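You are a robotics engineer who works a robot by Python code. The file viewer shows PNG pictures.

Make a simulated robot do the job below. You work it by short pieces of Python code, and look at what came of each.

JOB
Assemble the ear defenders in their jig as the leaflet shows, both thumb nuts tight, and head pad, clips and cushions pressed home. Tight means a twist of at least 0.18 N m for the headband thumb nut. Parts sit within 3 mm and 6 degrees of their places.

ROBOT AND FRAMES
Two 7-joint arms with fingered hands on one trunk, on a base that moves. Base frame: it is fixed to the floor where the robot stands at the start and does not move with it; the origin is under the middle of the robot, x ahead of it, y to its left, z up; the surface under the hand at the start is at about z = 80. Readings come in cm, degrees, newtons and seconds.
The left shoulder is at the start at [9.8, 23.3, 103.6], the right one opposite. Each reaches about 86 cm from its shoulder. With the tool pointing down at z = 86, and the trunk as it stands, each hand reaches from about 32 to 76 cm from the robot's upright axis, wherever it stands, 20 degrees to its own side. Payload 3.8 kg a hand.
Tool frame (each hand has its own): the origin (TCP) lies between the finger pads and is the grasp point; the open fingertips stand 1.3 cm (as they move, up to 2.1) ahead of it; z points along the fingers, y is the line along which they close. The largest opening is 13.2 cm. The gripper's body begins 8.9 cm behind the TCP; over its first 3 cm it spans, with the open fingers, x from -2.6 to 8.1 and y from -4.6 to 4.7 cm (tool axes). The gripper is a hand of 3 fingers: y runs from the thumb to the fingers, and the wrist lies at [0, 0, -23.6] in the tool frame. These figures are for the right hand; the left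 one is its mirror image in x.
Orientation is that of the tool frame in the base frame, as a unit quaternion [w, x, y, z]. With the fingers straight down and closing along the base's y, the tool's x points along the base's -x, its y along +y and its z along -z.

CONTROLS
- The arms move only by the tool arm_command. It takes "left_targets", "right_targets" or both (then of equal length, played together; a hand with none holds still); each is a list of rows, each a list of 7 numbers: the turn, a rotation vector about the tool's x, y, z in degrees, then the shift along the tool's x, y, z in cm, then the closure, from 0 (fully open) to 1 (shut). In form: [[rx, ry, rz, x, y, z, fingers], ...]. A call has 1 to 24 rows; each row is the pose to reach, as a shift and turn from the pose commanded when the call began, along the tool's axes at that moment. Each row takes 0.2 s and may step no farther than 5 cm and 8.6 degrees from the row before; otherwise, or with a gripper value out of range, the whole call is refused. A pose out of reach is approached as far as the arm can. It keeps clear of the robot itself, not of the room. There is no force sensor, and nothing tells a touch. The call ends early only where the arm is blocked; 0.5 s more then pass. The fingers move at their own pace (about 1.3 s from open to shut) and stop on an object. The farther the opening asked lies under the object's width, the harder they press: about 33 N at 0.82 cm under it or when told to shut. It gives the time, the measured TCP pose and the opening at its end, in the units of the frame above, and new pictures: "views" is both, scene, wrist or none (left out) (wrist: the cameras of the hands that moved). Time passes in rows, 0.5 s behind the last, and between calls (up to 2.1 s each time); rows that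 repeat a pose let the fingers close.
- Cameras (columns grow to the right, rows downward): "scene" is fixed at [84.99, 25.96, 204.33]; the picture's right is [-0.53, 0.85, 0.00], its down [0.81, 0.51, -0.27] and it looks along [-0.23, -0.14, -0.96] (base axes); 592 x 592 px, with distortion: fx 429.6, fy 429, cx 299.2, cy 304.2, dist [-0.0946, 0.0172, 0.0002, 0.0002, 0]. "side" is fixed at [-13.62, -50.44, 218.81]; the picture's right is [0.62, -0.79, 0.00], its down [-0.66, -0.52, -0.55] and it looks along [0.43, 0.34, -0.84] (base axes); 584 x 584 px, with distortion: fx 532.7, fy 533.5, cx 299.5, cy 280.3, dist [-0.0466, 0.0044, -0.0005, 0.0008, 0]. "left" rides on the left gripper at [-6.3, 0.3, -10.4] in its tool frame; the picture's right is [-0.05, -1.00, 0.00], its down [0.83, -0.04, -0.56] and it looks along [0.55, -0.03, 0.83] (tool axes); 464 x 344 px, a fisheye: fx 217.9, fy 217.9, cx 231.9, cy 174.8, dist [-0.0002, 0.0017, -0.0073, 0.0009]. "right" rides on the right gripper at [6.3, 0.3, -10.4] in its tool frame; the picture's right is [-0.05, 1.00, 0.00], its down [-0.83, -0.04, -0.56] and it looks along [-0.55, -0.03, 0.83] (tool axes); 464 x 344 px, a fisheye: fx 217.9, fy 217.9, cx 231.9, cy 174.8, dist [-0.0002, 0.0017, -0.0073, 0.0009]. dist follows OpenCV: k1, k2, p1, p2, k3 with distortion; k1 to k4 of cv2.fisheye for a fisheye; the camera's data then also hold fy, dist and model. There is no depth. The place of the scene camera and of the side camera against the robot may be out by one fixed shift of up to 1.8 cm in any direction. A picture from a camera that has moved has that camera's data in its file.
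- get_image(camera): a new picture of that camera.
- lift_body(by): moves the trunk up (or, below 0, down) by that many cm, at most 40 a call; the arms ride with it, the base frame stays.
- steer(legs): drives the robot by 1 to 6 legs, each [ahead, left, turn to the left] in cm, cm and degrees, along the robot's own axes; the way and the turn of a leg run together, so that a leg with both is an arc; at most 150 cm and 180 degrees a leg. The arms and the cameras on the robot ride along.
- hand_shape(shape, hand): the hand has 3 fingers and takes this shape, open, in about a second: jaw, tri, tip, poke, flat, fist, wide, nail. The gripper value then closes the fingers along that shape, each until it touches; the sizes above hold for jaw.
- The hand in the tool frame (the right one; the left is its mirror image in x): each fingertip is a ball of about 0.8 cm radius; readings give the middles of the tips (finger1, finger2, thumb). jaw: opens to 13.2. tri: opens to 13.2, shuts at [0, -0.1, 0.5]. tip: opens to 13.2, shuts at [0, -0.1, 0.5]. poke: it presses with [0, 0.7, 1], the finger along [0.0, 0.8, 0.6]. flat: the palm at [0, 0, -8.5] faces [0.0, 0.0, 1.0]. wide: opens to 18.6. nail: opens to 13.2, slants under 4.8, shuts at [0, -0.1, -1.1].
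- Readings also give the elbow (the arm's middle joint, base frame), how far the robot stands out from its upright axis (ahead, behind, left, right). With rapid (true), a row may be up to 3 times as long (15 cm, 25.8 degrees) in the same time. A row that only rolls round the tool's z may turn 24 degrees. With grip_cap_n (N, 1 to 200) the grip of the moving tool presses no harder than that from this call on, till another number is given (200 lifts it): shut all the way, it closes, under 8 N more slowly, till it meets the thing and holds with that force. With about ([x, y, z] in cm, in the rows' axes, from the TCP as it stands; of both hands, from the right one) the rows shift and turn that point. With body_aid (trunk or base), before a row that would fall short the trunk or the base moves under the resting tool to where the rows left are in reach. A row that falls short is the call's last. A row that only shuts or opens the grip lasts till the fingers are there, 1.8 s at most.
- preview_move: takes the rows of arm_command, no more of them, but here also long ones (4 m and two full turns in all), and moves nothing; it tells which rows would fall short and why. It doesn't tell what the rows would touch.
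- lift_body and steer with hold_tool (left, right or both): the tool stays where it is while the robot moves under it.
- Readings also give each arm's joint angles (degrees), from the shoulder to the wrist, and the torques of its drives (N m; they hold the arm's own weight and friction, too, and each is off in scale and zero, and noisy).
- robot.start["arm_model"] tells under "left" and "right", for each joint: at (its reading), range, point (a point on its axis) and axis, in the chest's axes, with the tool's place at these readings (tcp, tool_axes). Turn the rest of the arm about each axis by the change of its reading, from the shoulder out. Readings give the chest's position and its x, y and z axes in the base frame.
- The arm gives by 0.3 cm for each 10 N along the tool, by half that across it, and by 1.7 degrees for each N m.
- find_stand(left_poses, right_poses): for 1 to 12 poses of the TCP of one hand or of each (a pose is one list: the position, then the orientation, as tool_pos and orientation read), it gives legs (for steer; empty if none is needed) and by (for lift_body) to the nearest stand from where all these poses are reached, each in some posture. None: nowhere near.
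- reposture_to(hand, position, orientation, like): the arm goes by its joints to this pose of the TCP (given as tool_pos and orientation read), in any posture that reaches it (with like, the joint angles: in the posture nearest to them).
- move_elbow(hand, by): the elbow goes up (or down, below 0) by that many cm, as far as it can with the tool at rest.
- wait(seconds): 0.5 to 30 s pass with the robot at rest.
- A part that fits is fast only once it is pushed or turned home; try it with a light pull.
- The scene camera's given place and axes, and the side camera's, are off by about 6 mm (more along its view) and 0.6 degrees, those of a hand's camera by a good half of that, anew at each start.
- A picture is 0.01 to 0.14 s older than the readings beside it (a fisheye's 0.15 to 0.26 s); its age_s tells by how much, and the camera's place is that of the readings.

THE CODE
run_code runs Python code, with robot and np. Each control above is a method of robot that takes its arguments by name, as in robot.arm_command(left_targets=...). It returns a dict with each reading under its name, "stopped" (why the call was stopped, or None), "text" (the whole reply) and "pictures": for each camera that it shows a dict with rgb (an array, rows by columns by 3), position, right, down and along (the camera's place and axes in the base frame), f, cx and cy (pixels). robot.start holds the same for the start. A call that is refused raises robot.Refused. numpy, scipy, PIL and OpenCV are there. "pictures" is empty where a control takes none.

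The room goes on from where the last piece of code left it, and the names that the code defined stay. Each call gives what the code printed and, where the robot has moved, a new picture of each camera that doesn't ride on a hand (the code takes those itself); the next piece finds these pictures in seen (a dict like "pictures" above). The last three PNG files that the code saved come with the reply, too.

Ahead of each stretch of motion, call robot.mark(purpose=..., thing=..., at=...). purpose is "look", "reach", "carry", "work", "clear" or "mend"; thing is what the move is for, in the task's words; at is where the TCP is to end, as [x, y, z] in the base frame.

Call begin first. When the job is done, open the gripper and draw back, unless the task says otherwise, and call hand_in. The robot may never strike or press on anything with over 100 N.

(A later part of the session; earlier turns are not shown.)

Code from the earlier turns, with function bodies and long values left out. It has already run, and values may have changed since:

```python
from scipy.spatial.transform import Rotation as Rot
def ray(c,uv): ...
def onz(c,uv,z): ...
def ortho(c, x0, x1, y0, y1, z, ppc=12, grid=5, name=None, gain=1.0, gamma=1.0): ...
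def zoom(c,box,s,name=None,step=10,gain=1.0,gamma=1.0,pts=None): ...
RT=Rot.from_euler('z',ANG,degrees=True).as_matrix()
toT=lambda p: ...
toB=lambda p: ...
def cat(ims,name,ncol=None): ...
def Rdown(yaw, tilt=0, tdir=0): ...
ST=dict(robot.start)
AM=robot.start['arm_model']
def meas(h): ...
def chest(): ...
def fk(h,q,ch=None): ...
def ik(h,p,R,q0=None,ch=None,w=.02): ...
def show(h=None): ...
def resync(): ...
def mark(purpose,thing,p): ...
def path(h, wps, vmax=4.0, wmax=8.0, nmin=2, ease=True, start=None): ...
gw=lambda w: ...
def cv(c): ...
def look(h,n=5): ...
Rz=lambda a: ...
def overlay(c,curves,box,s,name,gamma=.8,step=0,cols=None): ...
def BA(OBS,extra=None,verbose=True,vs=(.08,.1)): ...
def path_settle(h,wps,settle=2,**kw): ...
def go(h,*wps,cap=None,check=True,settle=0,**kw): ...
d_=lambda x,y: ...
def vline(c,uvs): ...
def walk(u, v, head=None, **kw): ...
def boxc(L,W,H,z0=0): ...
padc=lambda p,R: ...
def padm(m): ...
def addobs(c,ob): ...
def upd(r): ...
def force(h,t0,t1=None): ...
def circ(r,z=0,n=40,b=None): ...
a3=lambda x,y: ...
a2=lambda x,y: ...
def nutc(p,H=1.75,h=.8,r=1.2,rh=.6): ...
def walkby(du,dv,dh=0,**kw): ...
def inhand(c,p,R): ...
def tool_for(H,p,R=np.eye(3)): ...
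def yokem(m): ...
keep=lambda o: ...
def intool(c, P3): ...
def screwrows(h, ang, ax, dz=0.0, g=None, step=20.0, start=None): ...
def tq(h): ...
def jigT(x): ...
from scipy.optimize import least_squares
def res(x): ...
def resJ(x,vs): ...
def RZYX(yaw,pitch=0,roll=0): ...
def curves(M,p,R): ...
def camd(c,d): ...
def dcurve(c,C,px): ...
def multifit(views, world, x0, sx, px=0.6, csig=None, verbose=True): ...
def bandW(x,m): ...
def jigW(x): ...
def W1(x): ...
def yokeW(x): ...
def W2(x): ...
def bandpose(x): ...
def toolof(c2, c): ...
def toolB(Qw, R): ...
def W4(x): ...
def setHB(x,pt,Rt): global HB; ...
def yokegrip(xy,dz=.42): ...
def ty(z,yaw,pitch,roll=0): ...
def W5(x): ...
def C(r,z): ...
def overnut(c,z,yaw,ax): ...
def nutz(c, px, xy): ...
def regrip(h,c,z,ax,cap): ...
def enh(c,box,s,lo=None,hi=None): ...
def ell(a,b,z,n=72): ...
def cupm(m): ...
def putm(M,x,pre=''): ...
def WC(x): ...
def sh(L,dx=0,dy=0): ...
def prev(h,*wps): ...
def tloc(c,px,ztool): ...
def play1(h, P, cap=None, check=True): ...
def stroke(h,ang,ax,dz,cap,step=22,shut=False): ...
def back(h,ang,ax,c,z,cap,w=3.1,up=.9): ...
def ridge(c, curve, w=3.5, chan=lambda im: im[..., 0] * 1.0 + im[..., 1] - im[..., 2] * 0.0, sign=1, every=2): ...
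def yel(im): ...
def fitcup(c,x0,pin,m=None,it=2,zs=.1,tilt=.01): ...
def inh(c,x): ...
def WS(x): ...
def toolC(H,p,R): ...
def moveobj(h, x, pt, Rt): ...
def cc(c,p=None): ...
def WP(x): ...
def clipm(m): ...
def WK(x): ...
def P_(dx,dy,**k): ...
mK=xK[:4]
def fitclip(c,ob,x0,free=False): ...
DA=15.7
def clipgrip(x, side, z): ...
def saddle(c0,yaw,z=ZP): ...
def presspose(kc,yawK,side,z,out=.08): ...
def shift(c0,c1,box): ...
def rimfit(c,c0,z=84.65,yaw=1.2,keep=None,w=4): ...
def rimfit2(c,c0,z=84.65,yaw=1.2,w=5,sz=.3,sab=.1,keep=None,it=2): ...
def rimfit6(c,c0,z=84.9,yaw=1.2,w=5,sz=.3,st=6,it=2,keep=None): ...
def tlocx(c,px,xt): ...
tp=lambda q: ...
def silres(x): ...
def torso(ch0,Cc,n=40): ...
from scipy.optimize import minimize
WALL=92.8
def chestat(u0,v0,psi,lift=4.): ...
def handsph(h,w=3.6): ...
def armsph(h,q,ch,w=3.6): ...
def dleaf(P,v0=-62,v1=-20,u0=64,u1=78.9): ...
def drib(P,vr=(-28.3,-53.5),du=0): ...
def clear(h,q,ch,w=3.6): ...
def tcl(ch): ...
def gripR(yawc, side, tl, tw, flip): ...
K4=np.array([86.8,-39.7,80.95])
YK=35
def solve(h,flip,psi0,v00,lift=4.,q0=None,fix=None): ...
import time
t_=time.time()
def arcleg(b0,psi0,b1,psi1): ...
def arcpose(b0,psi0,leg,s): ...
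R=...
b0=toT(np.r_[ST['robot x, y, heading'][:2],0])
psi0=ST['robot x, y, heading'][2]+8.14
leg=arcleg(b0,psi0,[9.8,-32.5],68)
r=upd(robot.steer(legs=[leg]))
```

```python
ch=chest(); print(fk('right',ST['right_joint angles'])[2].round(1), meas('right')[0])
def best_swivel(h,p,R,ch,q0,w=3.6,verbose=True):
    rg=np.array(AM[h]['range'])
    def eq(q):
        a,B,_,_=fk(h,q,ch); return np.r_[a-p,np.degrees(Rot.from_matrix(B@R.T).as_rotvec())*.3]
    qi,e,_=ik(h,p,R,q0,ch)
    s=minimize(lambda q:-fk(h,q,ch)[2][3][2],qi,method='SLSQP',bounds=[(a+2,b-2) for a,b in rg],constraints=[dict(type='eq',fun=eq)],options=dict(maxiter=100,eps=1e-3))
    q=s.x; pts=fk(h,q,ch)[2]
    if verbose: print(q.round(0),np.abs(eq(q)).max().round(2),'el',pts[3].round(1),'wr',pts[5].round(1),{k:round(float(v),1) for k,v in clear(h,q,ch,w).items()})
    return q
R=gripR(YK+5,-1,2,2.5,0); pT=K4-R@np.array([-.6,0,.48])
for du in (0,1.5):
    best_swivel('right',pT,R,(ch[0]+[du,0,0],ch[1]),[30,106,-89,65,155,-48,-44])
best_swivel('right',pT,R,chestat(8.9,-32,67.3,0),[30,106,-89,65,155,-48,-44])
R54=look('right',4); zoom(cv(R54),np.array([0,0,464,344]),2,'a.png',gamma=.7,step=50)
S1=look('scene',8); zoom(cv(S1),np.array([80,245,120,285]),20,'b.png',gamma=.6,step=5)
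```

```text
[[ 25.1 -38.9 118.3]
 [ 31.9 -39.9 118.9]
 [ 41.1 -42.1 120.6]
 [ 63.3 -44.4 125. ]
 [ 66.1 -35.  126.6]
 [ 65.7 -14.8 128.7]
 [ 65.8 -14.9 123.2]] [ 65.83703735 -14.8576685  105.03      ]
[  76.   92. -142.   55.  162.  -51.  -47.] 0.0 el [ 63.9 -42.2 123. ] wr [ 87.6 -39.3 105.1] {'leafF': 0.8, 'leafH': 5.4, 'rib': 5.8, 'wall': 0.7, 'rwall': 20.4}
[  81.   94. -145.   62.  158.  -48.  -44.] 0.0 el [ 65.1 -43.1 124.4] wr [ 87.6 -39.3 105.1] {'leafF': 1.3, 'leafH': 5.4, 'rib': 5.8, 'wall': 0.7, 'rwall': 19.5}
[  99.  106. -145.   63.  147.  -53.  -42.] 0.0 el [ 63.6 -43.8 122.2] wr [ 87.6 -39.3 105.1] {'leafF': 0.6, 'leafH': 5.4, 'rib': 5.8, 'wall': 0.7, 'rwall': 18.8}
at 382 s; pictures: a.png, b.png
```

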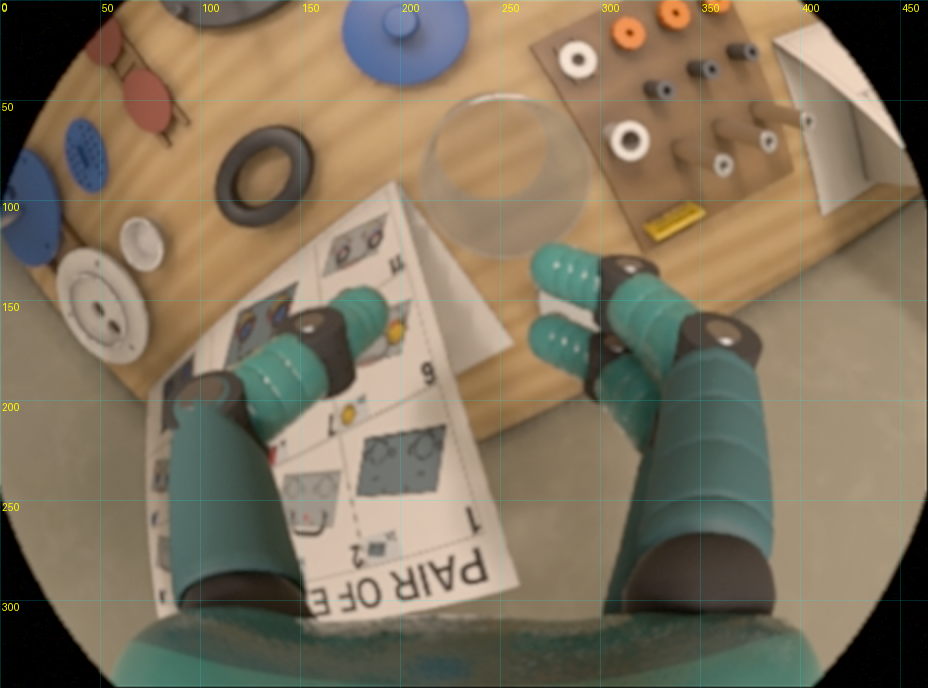

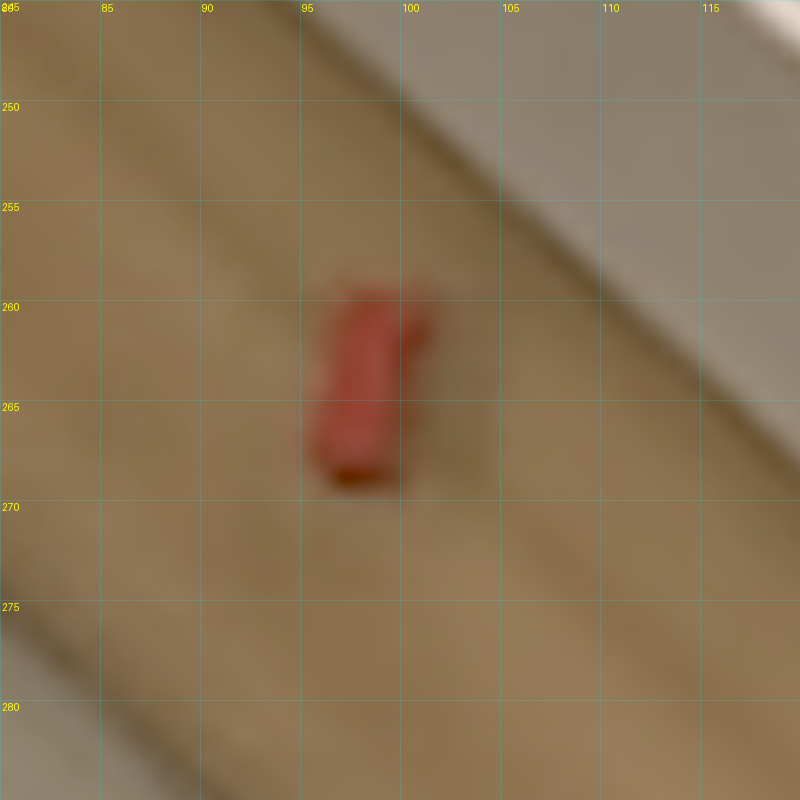

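```python
e=onz(cv(S1),[(98.8,259.7),(97.5,268.2)],81.1); print(e,e.mean(0),np.degrees(np.arctan2(*(e[1]-e[0])[[1,0]])))
def sweep(h,wps,w=3.6,ch=None,every=1,start=None,q=None):
    ch=ch or chest(); q=np.array(ST[h+'_joint angles']) if q is None else q
    for i,(p,R,g) in enumerate(path(h,wps,start=start)):
        q,e,pts=ik(h,p,R,q,ch)
        if i%every==0: print(p.round(1),q.round(0),round(e,1),'el',pts[3].round(0),{k:round(float(v),1) for k,v in clear(h,q,ch,w).items()})
    return q
Rw=Rdown(-38)
wp=[([76,-12.5,100],Rw,gw(3.6),3.5),([84.3,-16,92],Rw,gw(3.6),3),([85.3,-24,90.3],Rw,gw(3.6),2.5),([85.5,-39,89.5],Rw,gw(3.6),3)]
sweep('right',wp); print(prev('right',*wp))
```

```text
[[ 85.66687643 -40.53711526  81.1       ]
 [ 87.8487275  -38.76480118  81.1       ]] [ 86.75780197 -39.65095822  81.1       ] 39.086899601669195
[ 67.7 -14.2 104.3] [ 54.  95. -37.  98. 100. -96.  30.] 0.0 el [ 64. -43. 124.] {'leafF': 18.8, 'leafH': 8.8, 'rib': 11.6, 'wall': 19.7, 'rwall': 19.1}
[ 70.9 -13.2 102.9] [ 55.  91. -39.  91.  96. -97.  26.] 0.0 el [ 64. -42. 123.] {'leafF': 17.6, 'leafH': 6.8, 'rib': 12.4, 'wall': 16.3, 'rwall': 20.6}
[ 73.8 -12.6 101.4] [ 55.  88. -41.  83.  94. -96.  23.] 0.0 el [ 64. -41. 122.] {'leafF': 15.9, 'leafH': 5.0, 'rib': 13.0, 'wall': 13.3, 'rwall': 21.9}
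[ 76.4 -12.5  99.7] [ 56.  86. -42.  76.  92. -95.  20.] 0.0 el [ 64. -40. 121.] {'leafF': 13.8, 'leafH': 3.6, 'rib': 12.7, 'wall': 10.6, 'rwall': 22.7}
[ 78.9 -12.9  97.6] [ 55.  84. -43.  70.  90. -93.  14.] 0.0 el [ 64. -39. 120.] {'leafF': 11.5, 'leafH': 1.5, 'rib': 11.2, 'wall': 8.0, 'rwall': 22.7}
[ 81.4 -13.7  95.3] [ 54.  82. -44.  63.  89. -91.   9.] 0.0 el [ 64. -38. 119.] {'leafF': 9.2, 'leafH': 1.7, 'rib': 9.1, 'wall': 5.6, 'rwall': 22.7}
[ 83.3 -14.8  93.2] [ 53.  80. -44.  57.  88. -89.   4.] 0.0 el [ 64. -38. 118.] {'leafF': 7.3, 'leafH': 2.0, 'rib': 8.4, 'wall': 3.7, 'rwall': 22.7}
[ 84.3 -16.1  92. ] [ 52.  80. -44.  55.  89. -87.   1.] 0.0 el [ 64. -38. 117.] {'leafF': 6.2, 'leafH': 1.9, 'rib': 7.5, 'wall': 2.7, 'rwall': 22.6}
[ 84.8 -17.9  91.3] [ 48.  82. -44.  56.  90. -85.   0.] 0.0 el [ 64. -39. 117.] {'leafF': 5.7, 'leafH': 1.9, 'rib': 6.0, 'wall': 2.2, 'rwall': 22.5}
[ 85.1 -20.4  90.8] [ 44.  85. -43.  59.  93. -83.  -1.] 0.0 el [ 64. -42. 118.] {'leafF': 5.5, 'leafH': 2.5, 'rib': 4.2, 'wall': 1.9, 'rwall': 21.1}
[ 85.3 -23.1  90.4] [ 39.  89. -42.  62.  97. -80.  -2.] 0.0 el [ 64. -44. 119.] {'leafF': 5.4, 'leafH': 2.0, 'rib': 3.0, 'wall': 1.7, 'rwall': 18.9}
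[ 85.3 -25.8  90.1] [ 33.  92. -42.  64. 101. -77.  -4.] 0.0 el [ 64. -46. 120.] {'leafF': 5.5, 'leafH': 2.0, 'rib': 3.1, 'wall': 1.6, 'rwall': 17.0}
[ 85.4 -28.5  89.9] [ 28.  96. -41.  66. 105. -74.  -6.] 0.0 el [ 63. -47. 121.] {'leafF': 5.5, 'leafH': 2.2, 'rib': 4.0, 'wall': 1.6, 'rwall': 15.3}
[ 85.5 -31.4  89.7] [ 22. 100. -42.  68. 111. -70.  -9.] 0.0 el [ 63. -49. 123.] {'leafF': 5.6, 'leafH': 2.3, 'rib': 2.7, 'wall': 1.5, 'rwall': 14.0}
[ 85.5 -34.4  89.6] [ 17. 104. -44.  69. 117. -65. -13.] 0.0 el [ 62. -50. 124.] {'leafF': 5.7, 'leafH': 2.4, 'rib': 2.9, 'wall': 1.5, 'rwall': 13.0}
[ 85.5 -37.5  89.5] [ 12. 108. -47.  70. 125. -61. -19.] 0.0 el [ 62. -50. 126.] {'leafF': 5.8, 'leafH': 2.4, 'rib': 4.7, 'wall': 1.5, 'rwall': 12.4}
[ 85.5 -39.   89.5] [ 10. 109. -48.  70. 128. -59. -22.] 0.0 el [ 61. -50. 127.] {'leafF': 5.8, 'leafH': 2.4, 'rib': 5.9, 'wall': 1.5, 'rwall': 12.2}
every row is in reach
at 382 s; pictures: scene, side
```

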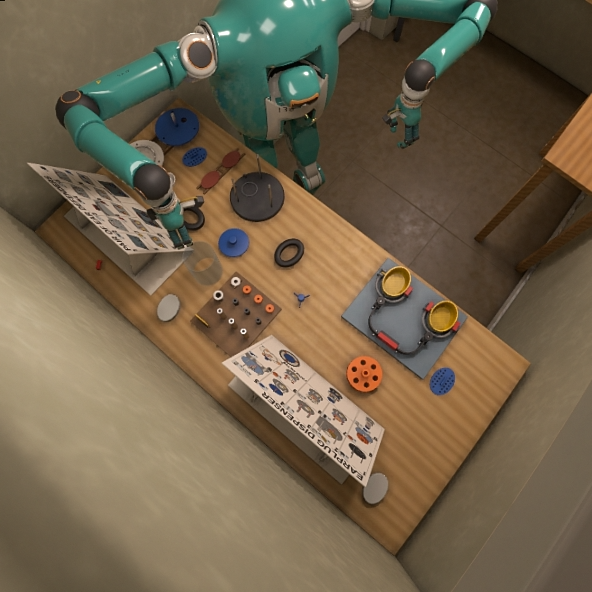

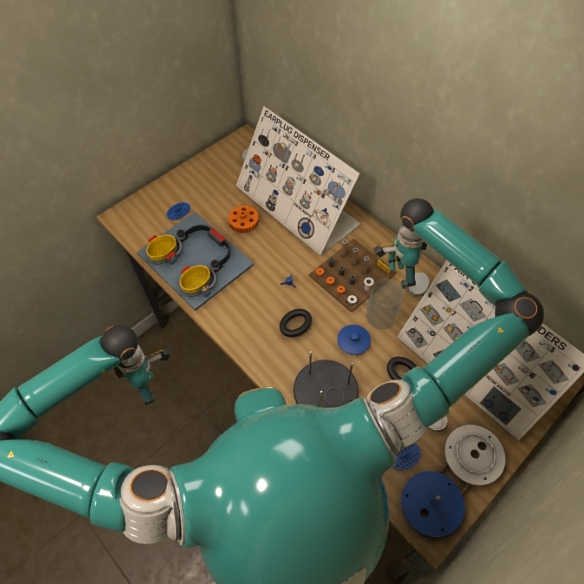

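```python
Rw=Rdown(-35)
go('right',([76,-10.8,100.5],Rw,gw(3.6),3.5),([82.5,-11.8,95],Rw,gw(3.6),3),([84.6,-16,92],Rw,gw(3.6),2),settle=3)
show(); print(clear('right',ST['right_joint angles'],chest()))
R55=look('right',6); c=cv(R55)
cur=[np.array([[WALL,v,80.07] for v in np.arange(-65,10,2.)]),np.array([[83.1,v,80.3] for v in np.arange(-62,-19,2.)]),np.array([[82,-28.3,80.3],[78.8,-28.3,90.4],[75.6,-28.3,100.5]]),np.array([[u,-20,80.3+(u-64)*1.755] for u in np.arange(64,79,1.)]),np.array([86.76,-39.65,81.1])]
overlay(c,cur,np.array([0,0,464,344]),2.2,'a.png')
```

```text
right p [ 84.6  -15.98  92.09] dev [-0.    0.02  0.09] [-0.3  0.2 -0.1] w 3.68 elb [ 64. -38. 117.] q [50.7, 79.2, -41.2, 54.4, 87.1, -87.8, -2.3]
left p [ 1.55  8.18 97.85] dev [ 0.19 -0.1  -0.05] [0. 0. 0.] w 3.66 elb [-29.   7. 122.] q [75.5, 75.1, -60.9, 128.7, -85.9, 89.5, -107.6]
right p [ 84.6  -15.98  92.09] dev [-0.    0.02  0.09] [-0.3  0.2 -0.1] w 3.68 elb [ 64. -38. 117.] q [50.7, 79.2, -41.2, 54.4, 87.1, -87.8, -2.3]
base [  8.9 -32.1] 59.2 chest [  8.3 -34.1 118.5] [0.5099, 0.8529, -0.1122] [-48.3, -0.2] t 386.1
{'leafF': np.float64(6.162705409957087), 'leafH': np.float64(1.9420607763939932), 'rib': np.float64(7.590828455401466), 'wall': np.float64(2.6986137742680514), 'rwall': np.float64(22.51642130482005)}
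at 386 s; pictures: scene, side, a.png
```

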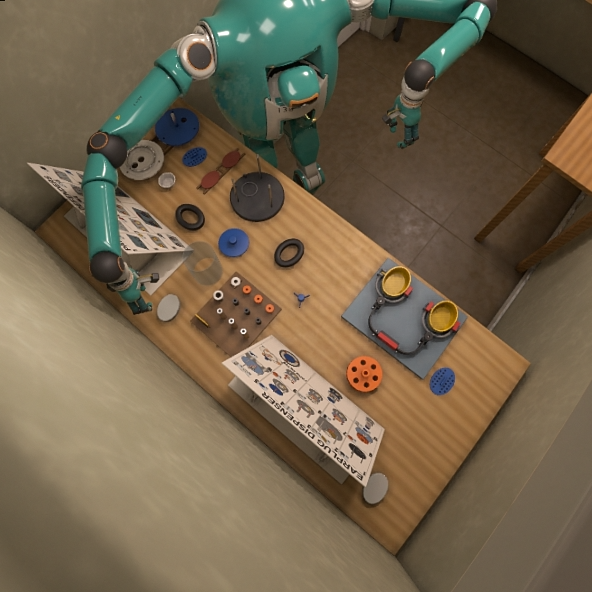

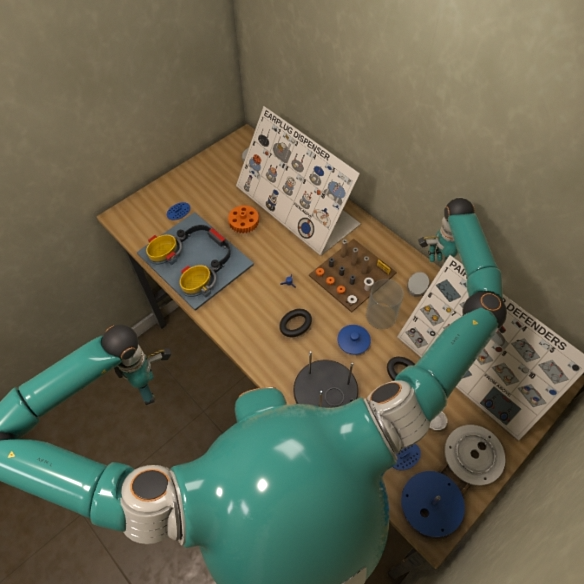

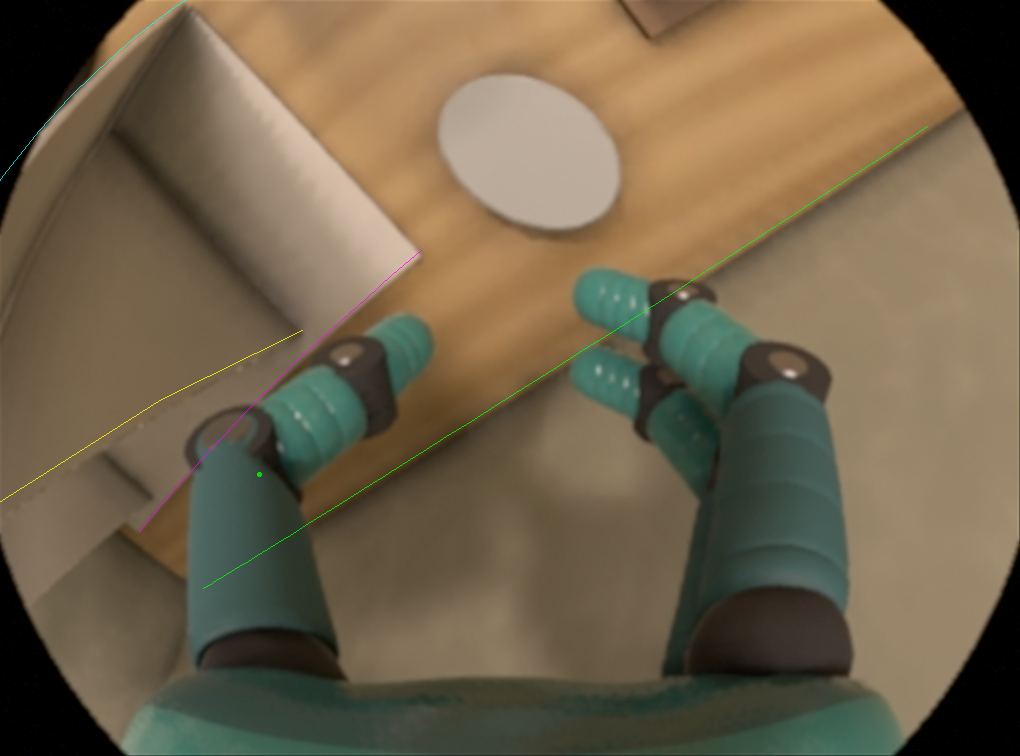

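```python
S2=look('scene',6); D2=look('side',6); cS,cD=cv(S2),cv(D2)
q=np.array(ST['right_joint angles']); A_,F_,U_,p,R=armsph('right',q,chest())
def sphc(c,Sp):
    out=[]
    for s_ in Sp:
        d=s_[:3]-c['position']; d/=np.linalg.norm(d); a=np.cross(d,[0,0,1.]); a/=np.linalg.norm(a); b=np.cross(d,a); t=np.linspace(0,2*np.pi,25)[:,None]
        out.append(s_[:3]+s_[3]*(np.cos(t)*a+np.sin(t)*b))
    return out
im1=overlay(cS,sphc(cS,np.r_[A_[-7:],A_[[3,9,14]],F_[::6]]),np.array([70,120,190,330]),4.6,None,cols=[(255,0,255,150)])
im2=overlay(cD,sphc(cD,np.r_[A_[-7:],A_[[3,9,14]],F_[::6]]),np.array([405,185,525,330]),6,None,cols=[(255,0,255,150)])
cat([im1,im2],'a.png')
cat([zoom(cD,np.array([215,0,275,140]),6,None,gamma=.6,step=10),zoom(cS,np.array([370,530,450,592]),8,None,gamma=.5,step=10)],'b.png')
ortho(c,74,96,-24,2,80.07,ppc=36,grid=1,gamma=.7,name='c.png')
```

```text
at 386 s; pictures: a.png, b.png, c.png
```

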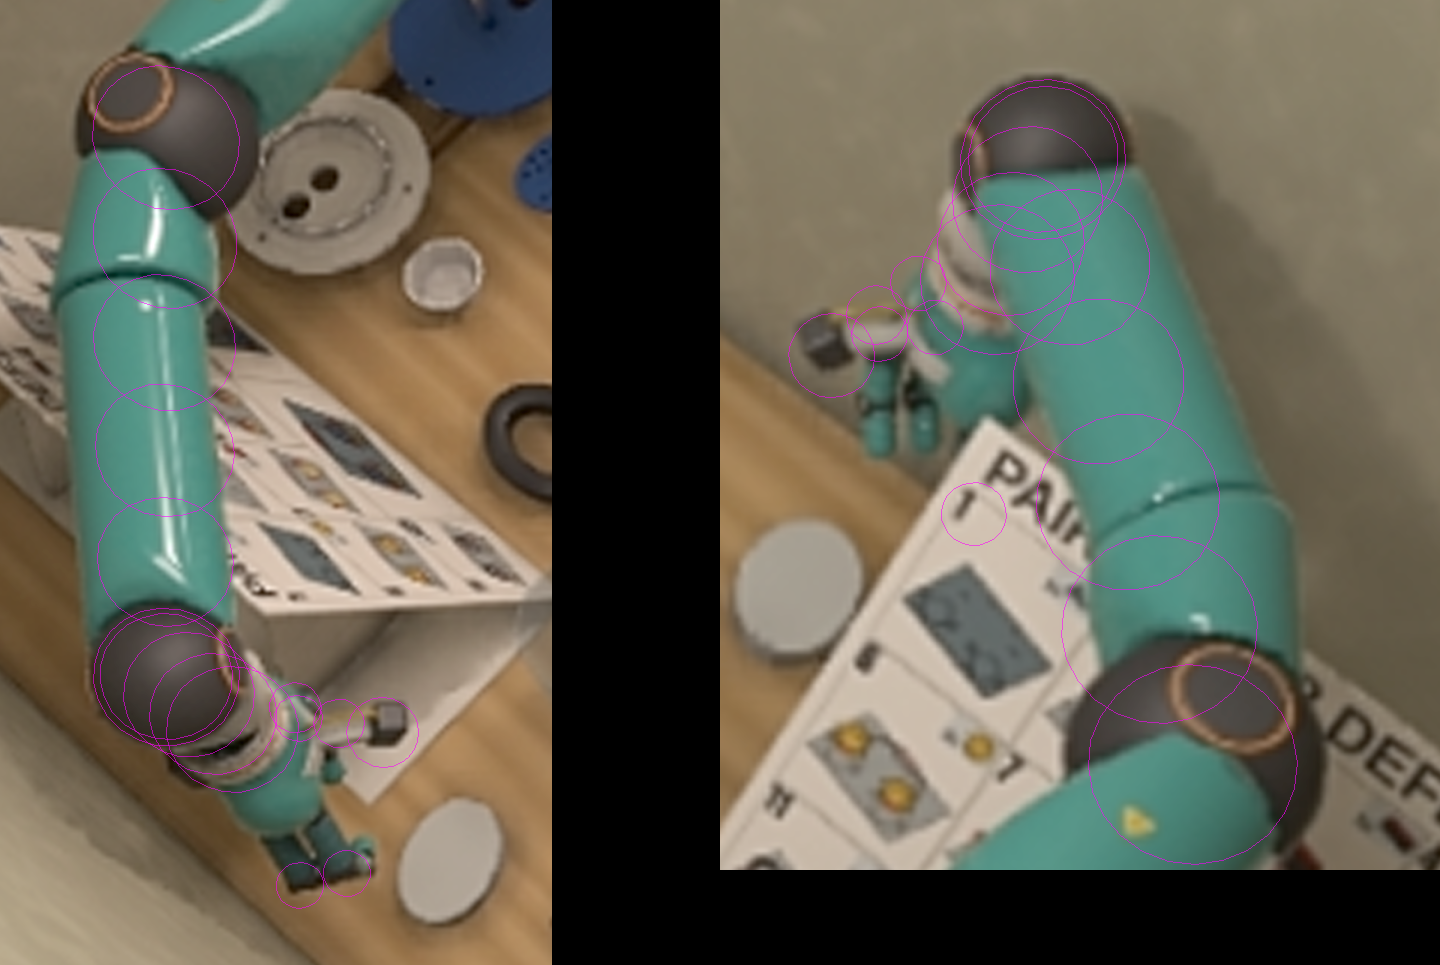

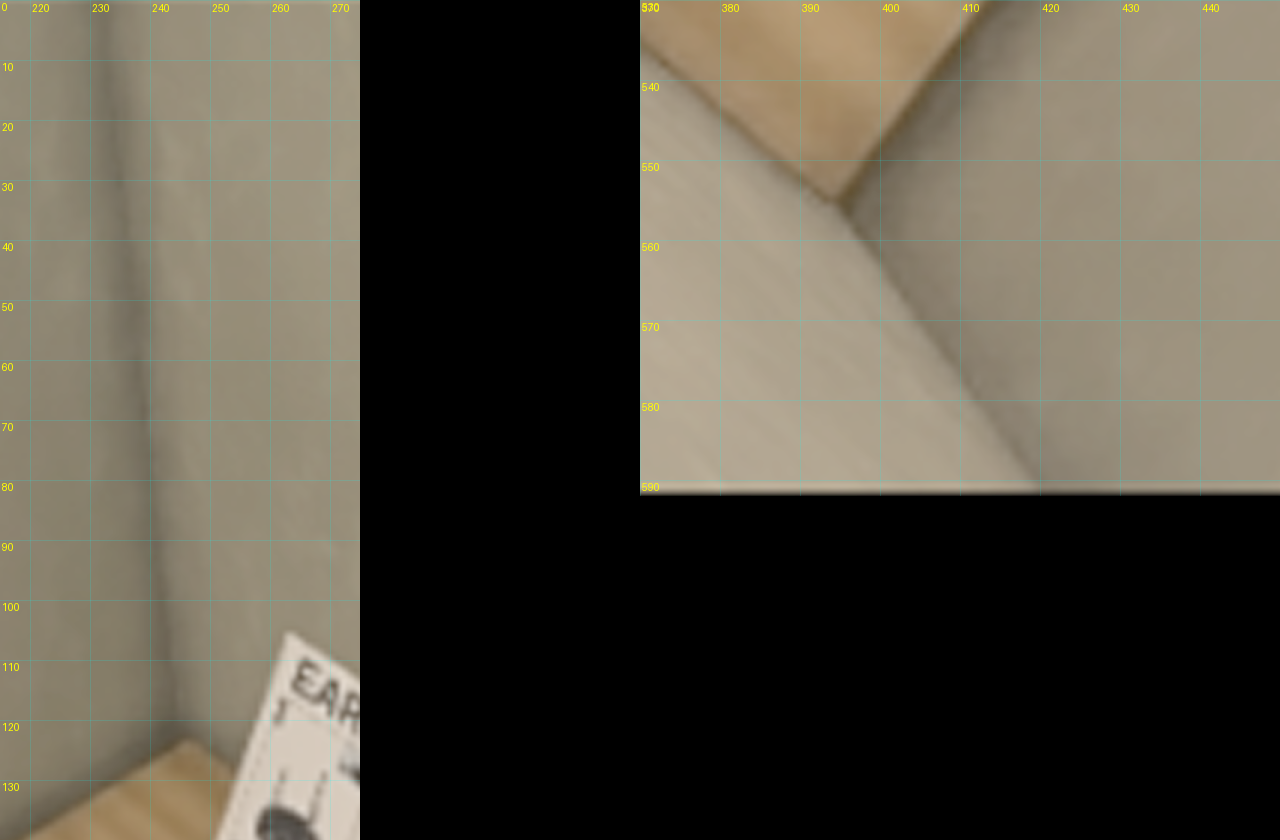

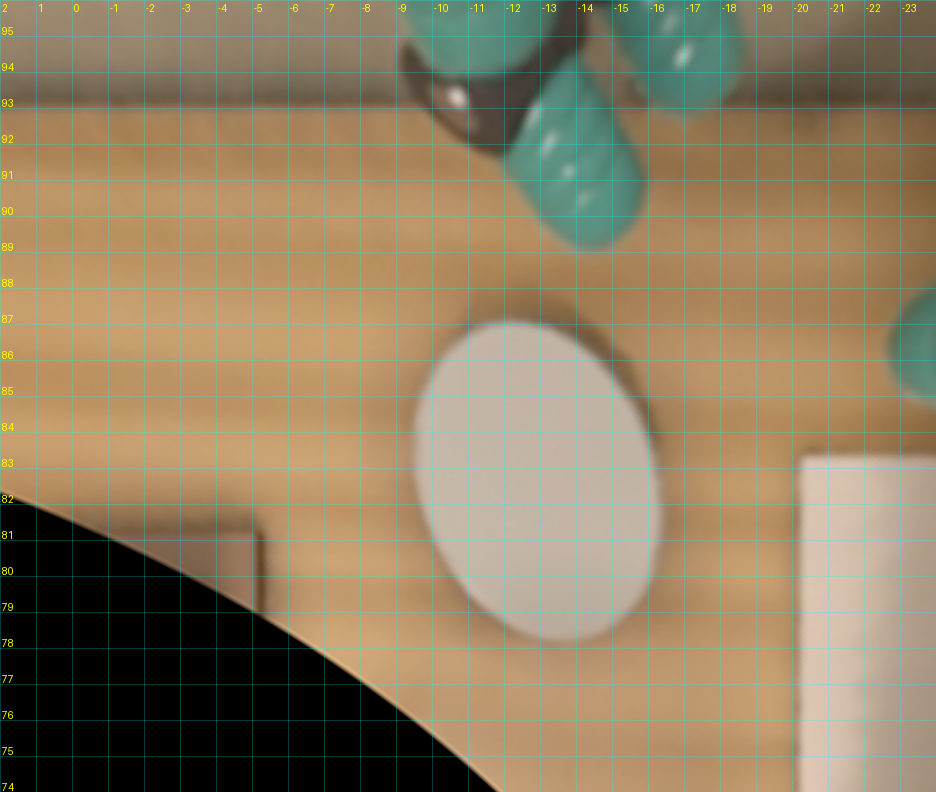

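```python
def vline(obs):
    f=lambda z:np.concatenate([[ (lambda o,d:np.cross(d[:2],z-o[:2])/np.linalg.norm(d[:2]))(np.array(c_['position']),ray(c_,px)[0])] for c_,px in obs])
    s=least_squares(f,[93,82]); return s.x.round(2),s.fun.round(2)
print(vline([(cS,(397,559.5)),(cS,(408,575)),(cS,(419.5,591)),(cD,(233.3,10)),(cD,(239,70)),(cD,(244,115))]), onz(cS,[(394.3,555.2)],80.07),onz(cD,[(246.5,123)],80.07))
WALL=93.0
def armsph(h,q,ch,w=3.6):
    p,R,pts,ax=fk(h,q,ch); H_=handsph(h,w); H_[H_[:,2]==-23.6,3]=3.65; A_=np.c_[H_[:,:3]@R.T+p,H_[:,3]]
    d=pts[4]-pts[5]; d/=np.linalg.norm(d); s=np.linspace(0,29,59)[:,None]
    F_=np.c_[pts[5]+d*s,np.where(s<21,3.5,4.1)]; s=np.linspace(0,1,11)[:,None]; U_=np.c_[pts[3]*(1-s)+pts[1]*s,4.8+0*s]
    return A_,F_,U_,p,R
A_,F_,U_,p,R=armsph('right',q,chest())
im1=overlay(cS,sphc(cS,np.r_[A_[-4:],F_[::10]]),np.array([70,120,190,330]),4.6,None,cols=[(255,0,255,150)])
im2=overlay(cD,sphc(cD,np.r_[A_[-4:],F_[::10]]),np.array([405,185,525,330]),6,None,cols=[(255,0,255,150)])
cat([im1,im2],'a.png')
ch=chest(); YK=39
for dy,tl,tw in ((0,0,0),(0,2,2.5),(4,2,2.5),(4,0,1.5),(4,0,3)):
    R=gripR(YK+dy,-1,tl,tw,0); pT=K4+[0,0,.1]-R@np.array([-.6,0,.48]); print(dy,tl,tw,pT.round(2),end=' ')
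    best_swivel('right',pT,R,ch,[30,106,-89,65,155,-48,-44])
print(np.degrees(np.arctan2(1,1)))
```

```text
(array([93.13, 82.5 ]), array([ 0.03,  0.01, -0.04,  0.2 , -0.1 , -0.1 ])) [[92.67088107 80.89797439 80.07      ]] [[92.59228887 80.87870564 80.07      ]]
0 0 0 [ 86.31 -39.35  81.53] [  81.   94. -145.   61.  157.  -45.  -42.] 0.0 el [ 63.7 -43.1 124.3] wr [ 86.3 -39.3 105.2] {'leafF': 0.8, 'leafH': 3.7, 'rib': 5.5, 'wall': 1.1, 'rwall': 19.1}
0 2 2.5 [ 86.34 -39.35  81.56] [  77.   92. -143.   56.  162.  -51.  -46.] 0.0 el [ 63.9 -42.3 123.1] wr [ 87.7 -39.3 105.2] {'leafF': 1.3, 'leafH': 5.1, 'rib': 5.8, 'wall': 0.8, 'rwall': 19.9}
4 2 2.5 [ 86.31 -39.39  81.56] [  77.   92. -143.   56.  162.  -51.  -50.] 0.0 el [ 63.9 -42.2 123.1] wr [ 87.6 -39.3 105.2] {'leafF': 1.3, 'leafH': 5.0, 'rib': 6.0, 'wall': 1.1, 'rwall': 20.0}
4 0 1.5 [ 86.3  -39.38  81.53] [  81.   93. -145.   59.  158.  -47.  -46.] 0.0 el [ 63.8 -42.6 124. ] wr [ 86.7 -39.  105.2] {'leafF': 1.0, 'leafH': 4.2, 'rib': 5.7, 'wall': 1.3, 'rwall': 19.6}
4 0 3 [ 86.31 -39.37  81.54] [  80.   92. -145.   57.  159.  -49.  -47.] 0.0 el [ 63.9 -42.  123.5] wr [ 87.2 -38.5 105.1] {'leafF': 1.2, 'leafH': 4.6, 'rib': 5.6, 'wall': 1.2, 'rwall': 20.2}
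45.0
at 386 s; pictures: a.png
```

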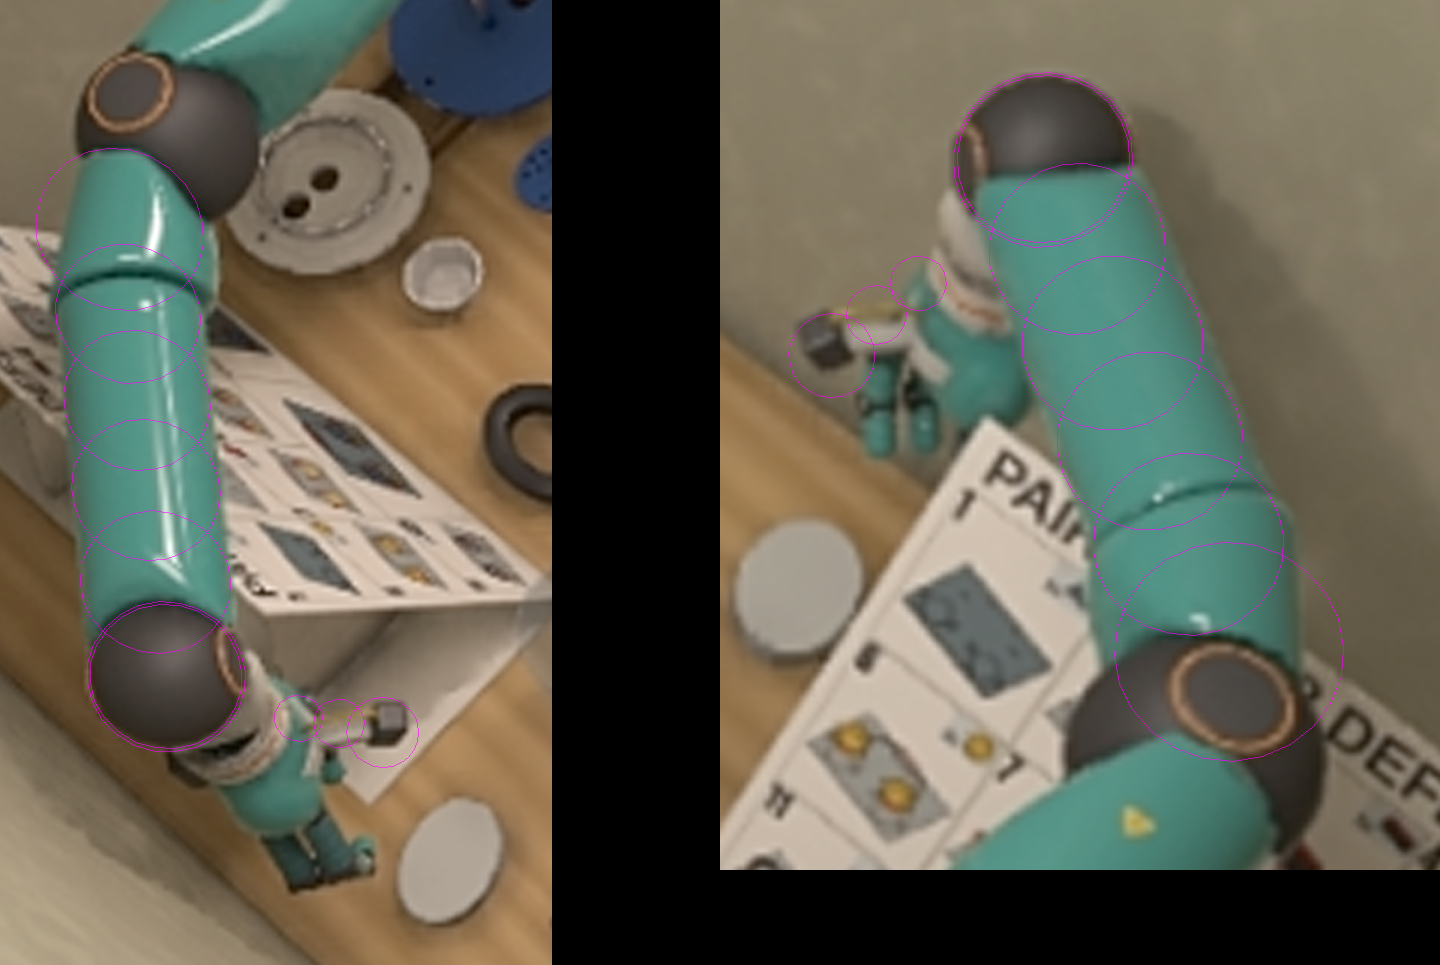

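```python
Rw=Rdown(-33)
Rk=gripR(YK+2,-1,2,2.5,0); pk=K4+[0,0,.1]-Rk@np.array([-.6,0,.48])
wp=[([85.4,-24,90.3],Rw,gw(3.6),2.5),([85.9,-35,89.5],Rw,gw(3.6),3),(pk+[0,0,5],Rk,gw(3.6),2)]
sweep('right',wp+[(pk,Rk,gw(3.6),2)],every=2)
t0=tq('right')
go('right',*wp,settle=3); show(); print({k:round(float(v),1) for k,v in clear('right',ST['right_joint angles'],chest()).items()})
R56=look('right',6); c=cv(R56)
W=putm(clipm(mK),np.r_[86.76,-39.65,80.07,39,0,0])
cur=[np.array([[93.05,v,80.07] for v in np.arange(-65,10,2.)]),np.array([[83.3,v,80.3] for v in np.arange(-62,-19,2.)]),np.array([W[k] for k in ('tpp','tpm','tmm','tmp','tpp')]).reshape(-1,3)]
overlay(c,cur,np.array([0,0,464,344]),2.2,'a.png')
overlay(c,cur,np.array([180,80,280,160]),9,'b.png',step=10)
```

```text
[ 84.7 -17.1  91.7] [ 49.  80. -41.  55.  88. -87.  -3.] 0.0 el [ 64. -39. 117.] {'leafF': 5.6, 'leafH': 1.9, 'rib': 6.7, 'wall': 2.7, 'rwall': 22.1}
[ 85.2 -21.6  90.6] [ 40.  86. -39.  60.  93. -83.  -6.] 0.0 el [ 64. -43. 118.] {'leafF': 5.2, 'leafH': 2.0, 'rib': 3.8, 'wall': 2.3, 'rwall': 19.1}
[ 85.5 -26.8  90.1] [ 30.  93. -38.  64. 100. -78. -10.] 0.0 el [ 64. -46. 120.] {'leafF': 5.3, 'leafH': 1.9, 'rib': 3.8, 'wall': 2.0, 'rwall': 15.2}
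[ 85.8 -32.8  89.8] [ 17. 100. -38.  67. 112. -70. -16.] 0.0 el [ 63. -49. 123.] {'leafF': 5.6, 'leafH': 2.3, 'rib': 2.6, 'wall': 1.7, 'rwall': 12.2}
[ 86.1 -37.2  88.7] [ 10. 103. -39.  65. 120. -66. -24.] 0.0 el [ 62. -50. 124.] {'leafF': 5.3, 'leafH': 3.2, 'rib': 5.0, 'wall': 1.3, 'rwall': 11.2}
[ 86.3 -39.4  86.2] [  9.  99. -40.  60. 121. -67. -28.] 0.0 el [ 62. -50. 122.] {'leafF': 3.6, 'leafH': 4.9, 'rib': 6.6, 'wall': 0.9, 'rwall': 10.9}
[ 86.3 -39.4  82.6] [ 11.  94. -41.  57. 118. -65. -28.] 0.0 el [ 63. -50. 119.] {'leafF': 0.6, 'leafH': 4.9, 'rib': 6.0, 'wall': 0.9, 'rwall': 11.2}
right p [ 86.39 -39.29  86.45] dev [ 0.07  0.08 -0.11] [-0.5 -0.2 -0. ] w 3.68 elb [ 62. -50. 122.] q [7.2, 100.5, -38.7, 60.8, 122.5, -65.7, -28.5]
left p [ 1.55  8.19 97.85] dev [ 0.19 -0.09 -0.05] [0. 0. 0.] w 3.66 elb [-28.   7. 122.] q [75.8, 75.3, -60.6, 129.0, -85.7, 89.7, -107.4]
right p [ 86.39 -39.29  86.45] dev [ 0.07  0.08 -0.11] [-0.5 -0.2 -0. ] w 3.68 elb [ 62. -50. 122.] q [7.2, 100.5, -38.7, 60.8, 122.5, -65.7, -28.5]
base [  8.9 -32.1] 59.2 chest [  8.4 -33.9 118.4] [0.5095, 0.8521, -0.1195] [-48.3, -0.2] t 389.5
{'leafF': 3.8, 'leafH': 4.7, 'rib': 6.5, 'wall': 0.9, 'rwall': 11.0}
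at 390 s; pictures: scene, side, a.png, b.png
```

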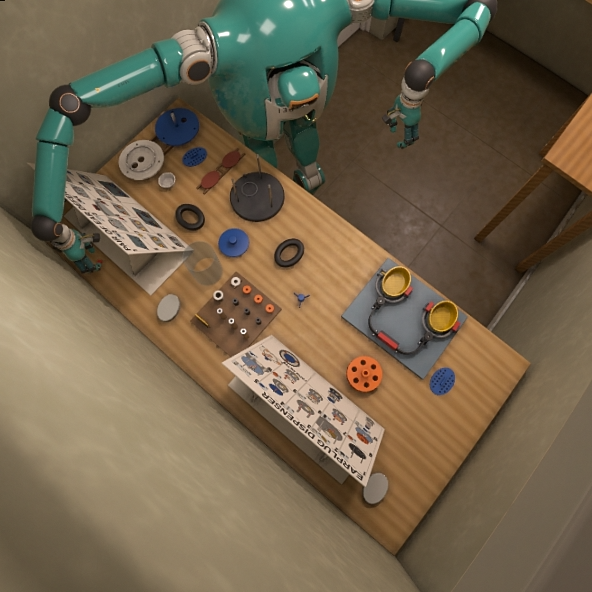

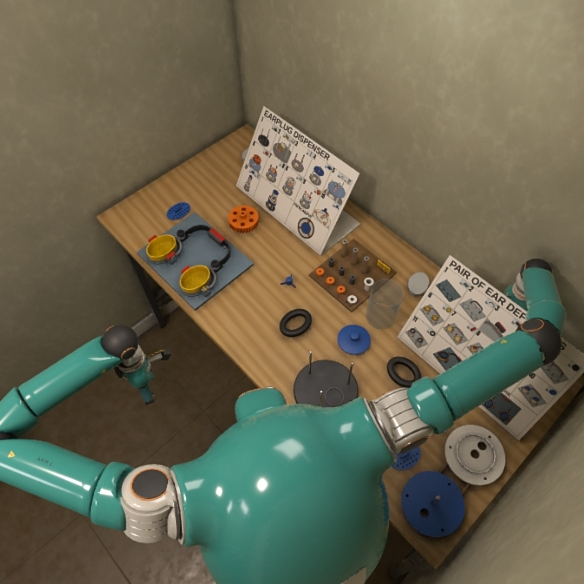

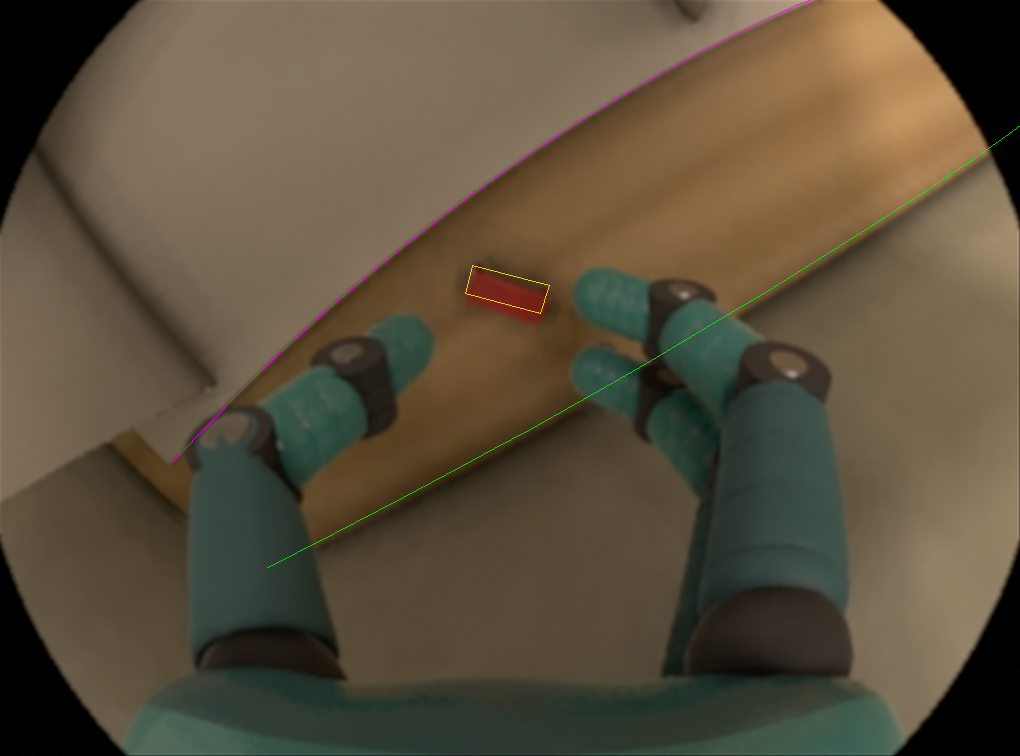

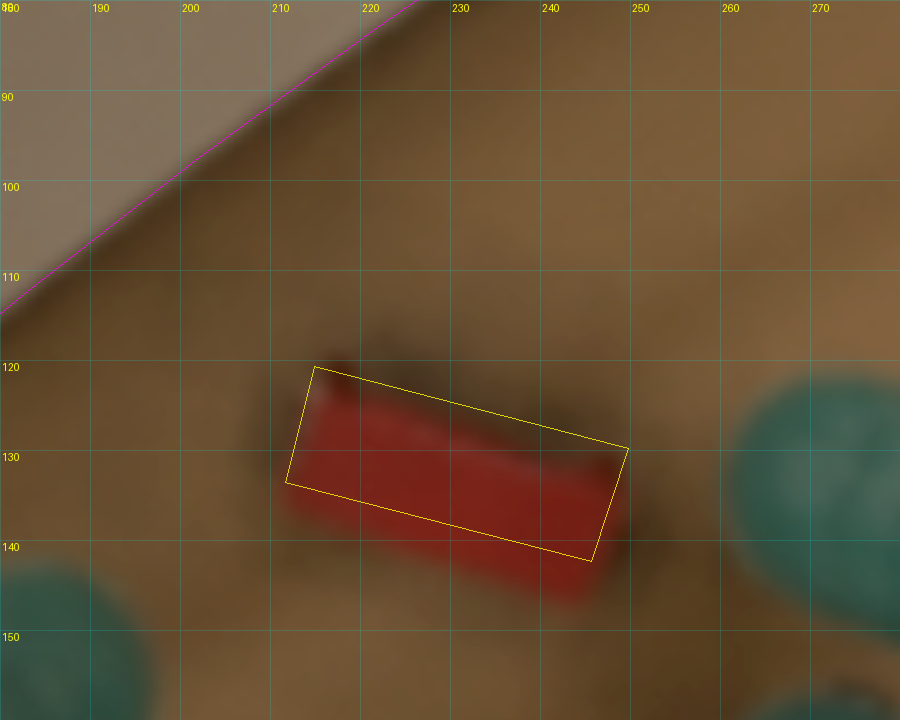

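```python
ob=[('tmp',(215.2,124)),('tpp',(249.3,134)),('tpm',(244.6,147.6)),('tmm',(211.3,136.6)),('bmp',(216.3,119.3)),('bpp',(249.3,130))]
x4k=fitclip(c,ob,np.r_[86.76,-39.65,80.07,39,0,0]); print(x4k.round(2))
mark('reach','last red clip behind the leaflet',np.r_[x4k[:2],81.5])
r=upd(robot.move_elbow(hand='right',by=5)); show('right'); print(r['stopped'])
Rk=gripR(x4k[3]+1.5,-1,2.5,2.5,0); pk=np.r_[x4k[:2],81.02]-Rk@np.array([-.6,-.08,.48]); print(pk)
sweep('right',[(pk,Rk,gw(3.6),1.5)]); best_swivel('right',pk,Rk,chest(),ST['right_joint angles'])
```

```text
[ 87.01 -39.87  80.07  36.    -0.     0.  ]
right p [ 86.38 -39.35  86.52] dev [ 0.06  0.02 -0.04] [-0.6  0.4  0.1] w 3.68 elb [ 63. -46. 126.] q [80.4, 100.9, -131.4, 60.3, 144.0, -56.7, -38.9]
None
[ 86.60327401 -39.44650787  81.52894537]
[ 86.4 -39.4  85.9] [  80.  100. -132.   60.  145.  -56.  -38.] 0.0 el [ 63. -46. 125.] {'leafF': 4.2, 'leafH': 5.1, 'rib': 6.6, 'wall': 0.9, 'rwall': 16.2}
[ 86.4 -39.4  84.6] [  77.   98. -131.   59.  148.  -55.  -39.] 0.0 el [ 63. -45. 125.] {'leafF': 3.4, 'leafH': 5.3, 'rib': 6.4, 'wall': 0.7, 'rwall': 16.9}
[ 86.5 -39.4  83.4] [  73.   96. -131.   57.  151.  -54.  -40.] 0.0 el [ 64. -44. 124.] {'leafF': 2.6, 'leafH': 5.2, 'rib': 6.2, 'wall': 0.6, 'rwall': 17.6}
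[ 86.6 -39.4  82.1] [  70.   94. -130.   56.  155.  -53.  -41.] 0.0 el [ 64. -44. 123.] {'leafF': 1.8, 'leafH': 5.3, 'rib': 6.1, 'wall': 0.5, 'rwall': 18.3}
[ 86.6 -39.4  81.5] [  69.   94. -130.   55.  156.  -53.  -42.] 0.0 el [ 64. -44. 122.] {'leafF': 1.4, 'leafH': 5.4, 'rib': 6.0, 'wall': 0.4, 'rwall': 18.5}
[  74.   92. -140.   54.  162.  -52.  -45.] 0.0 el [ 64.1 -42.6 122.8] wr [ 88.  -39.6 105.1] {'leafF': 1.5, 'leafH': 5.4, 'rib': 6.0, 'wall': 0.4, 'rwall': 19.6}
at 392 s; pictures: scene, side
```

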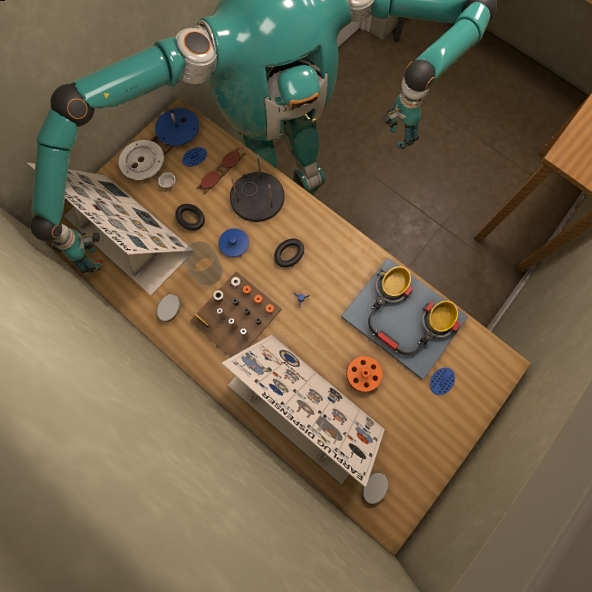

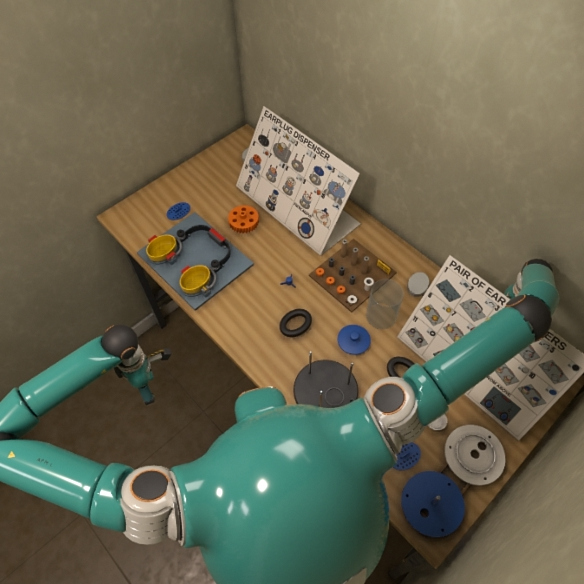

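```python
pk[2]=81.4
t0=tq('right')
go('right',(pk+[0,0,1.6],Rk,gw(3.6),1.5),settle=2); print(force('right',t0).round(1),{k:round(float(v),1) for k,v in clear('right',ST['right_joint angles'],chest()).items()})
R57=look('right',6); c=cv(R57)
W=putm(clipm(mK),x4k)
cur=[np.array([W[k] for k in ('tpp','tpm','tmm','tmp','tpp')]).reshape(-1,3)]
overlay(c,cur,np.array([180,105,280,185]),9,'b.png',step=10,gamma=.55)
```

```text
right p [ 86.59 -39.37  82.91] dev [-0.02  0.08 -0.09] [-0.5  0.1 -0.2] w 3.68 elb [ 64. -44. 123.] q [68.1, 96.2, -124.9, 55.9, 151.3, -54.3, -40.0]
[ 0.1  1.6 -5.9] {'leafF': 2.3, 'leafH': 5.5, 'rib': 6.3, 'wall': 0.3, 'rwall': 17.3}
at 394 s; pictures: scene, side, b.png
```

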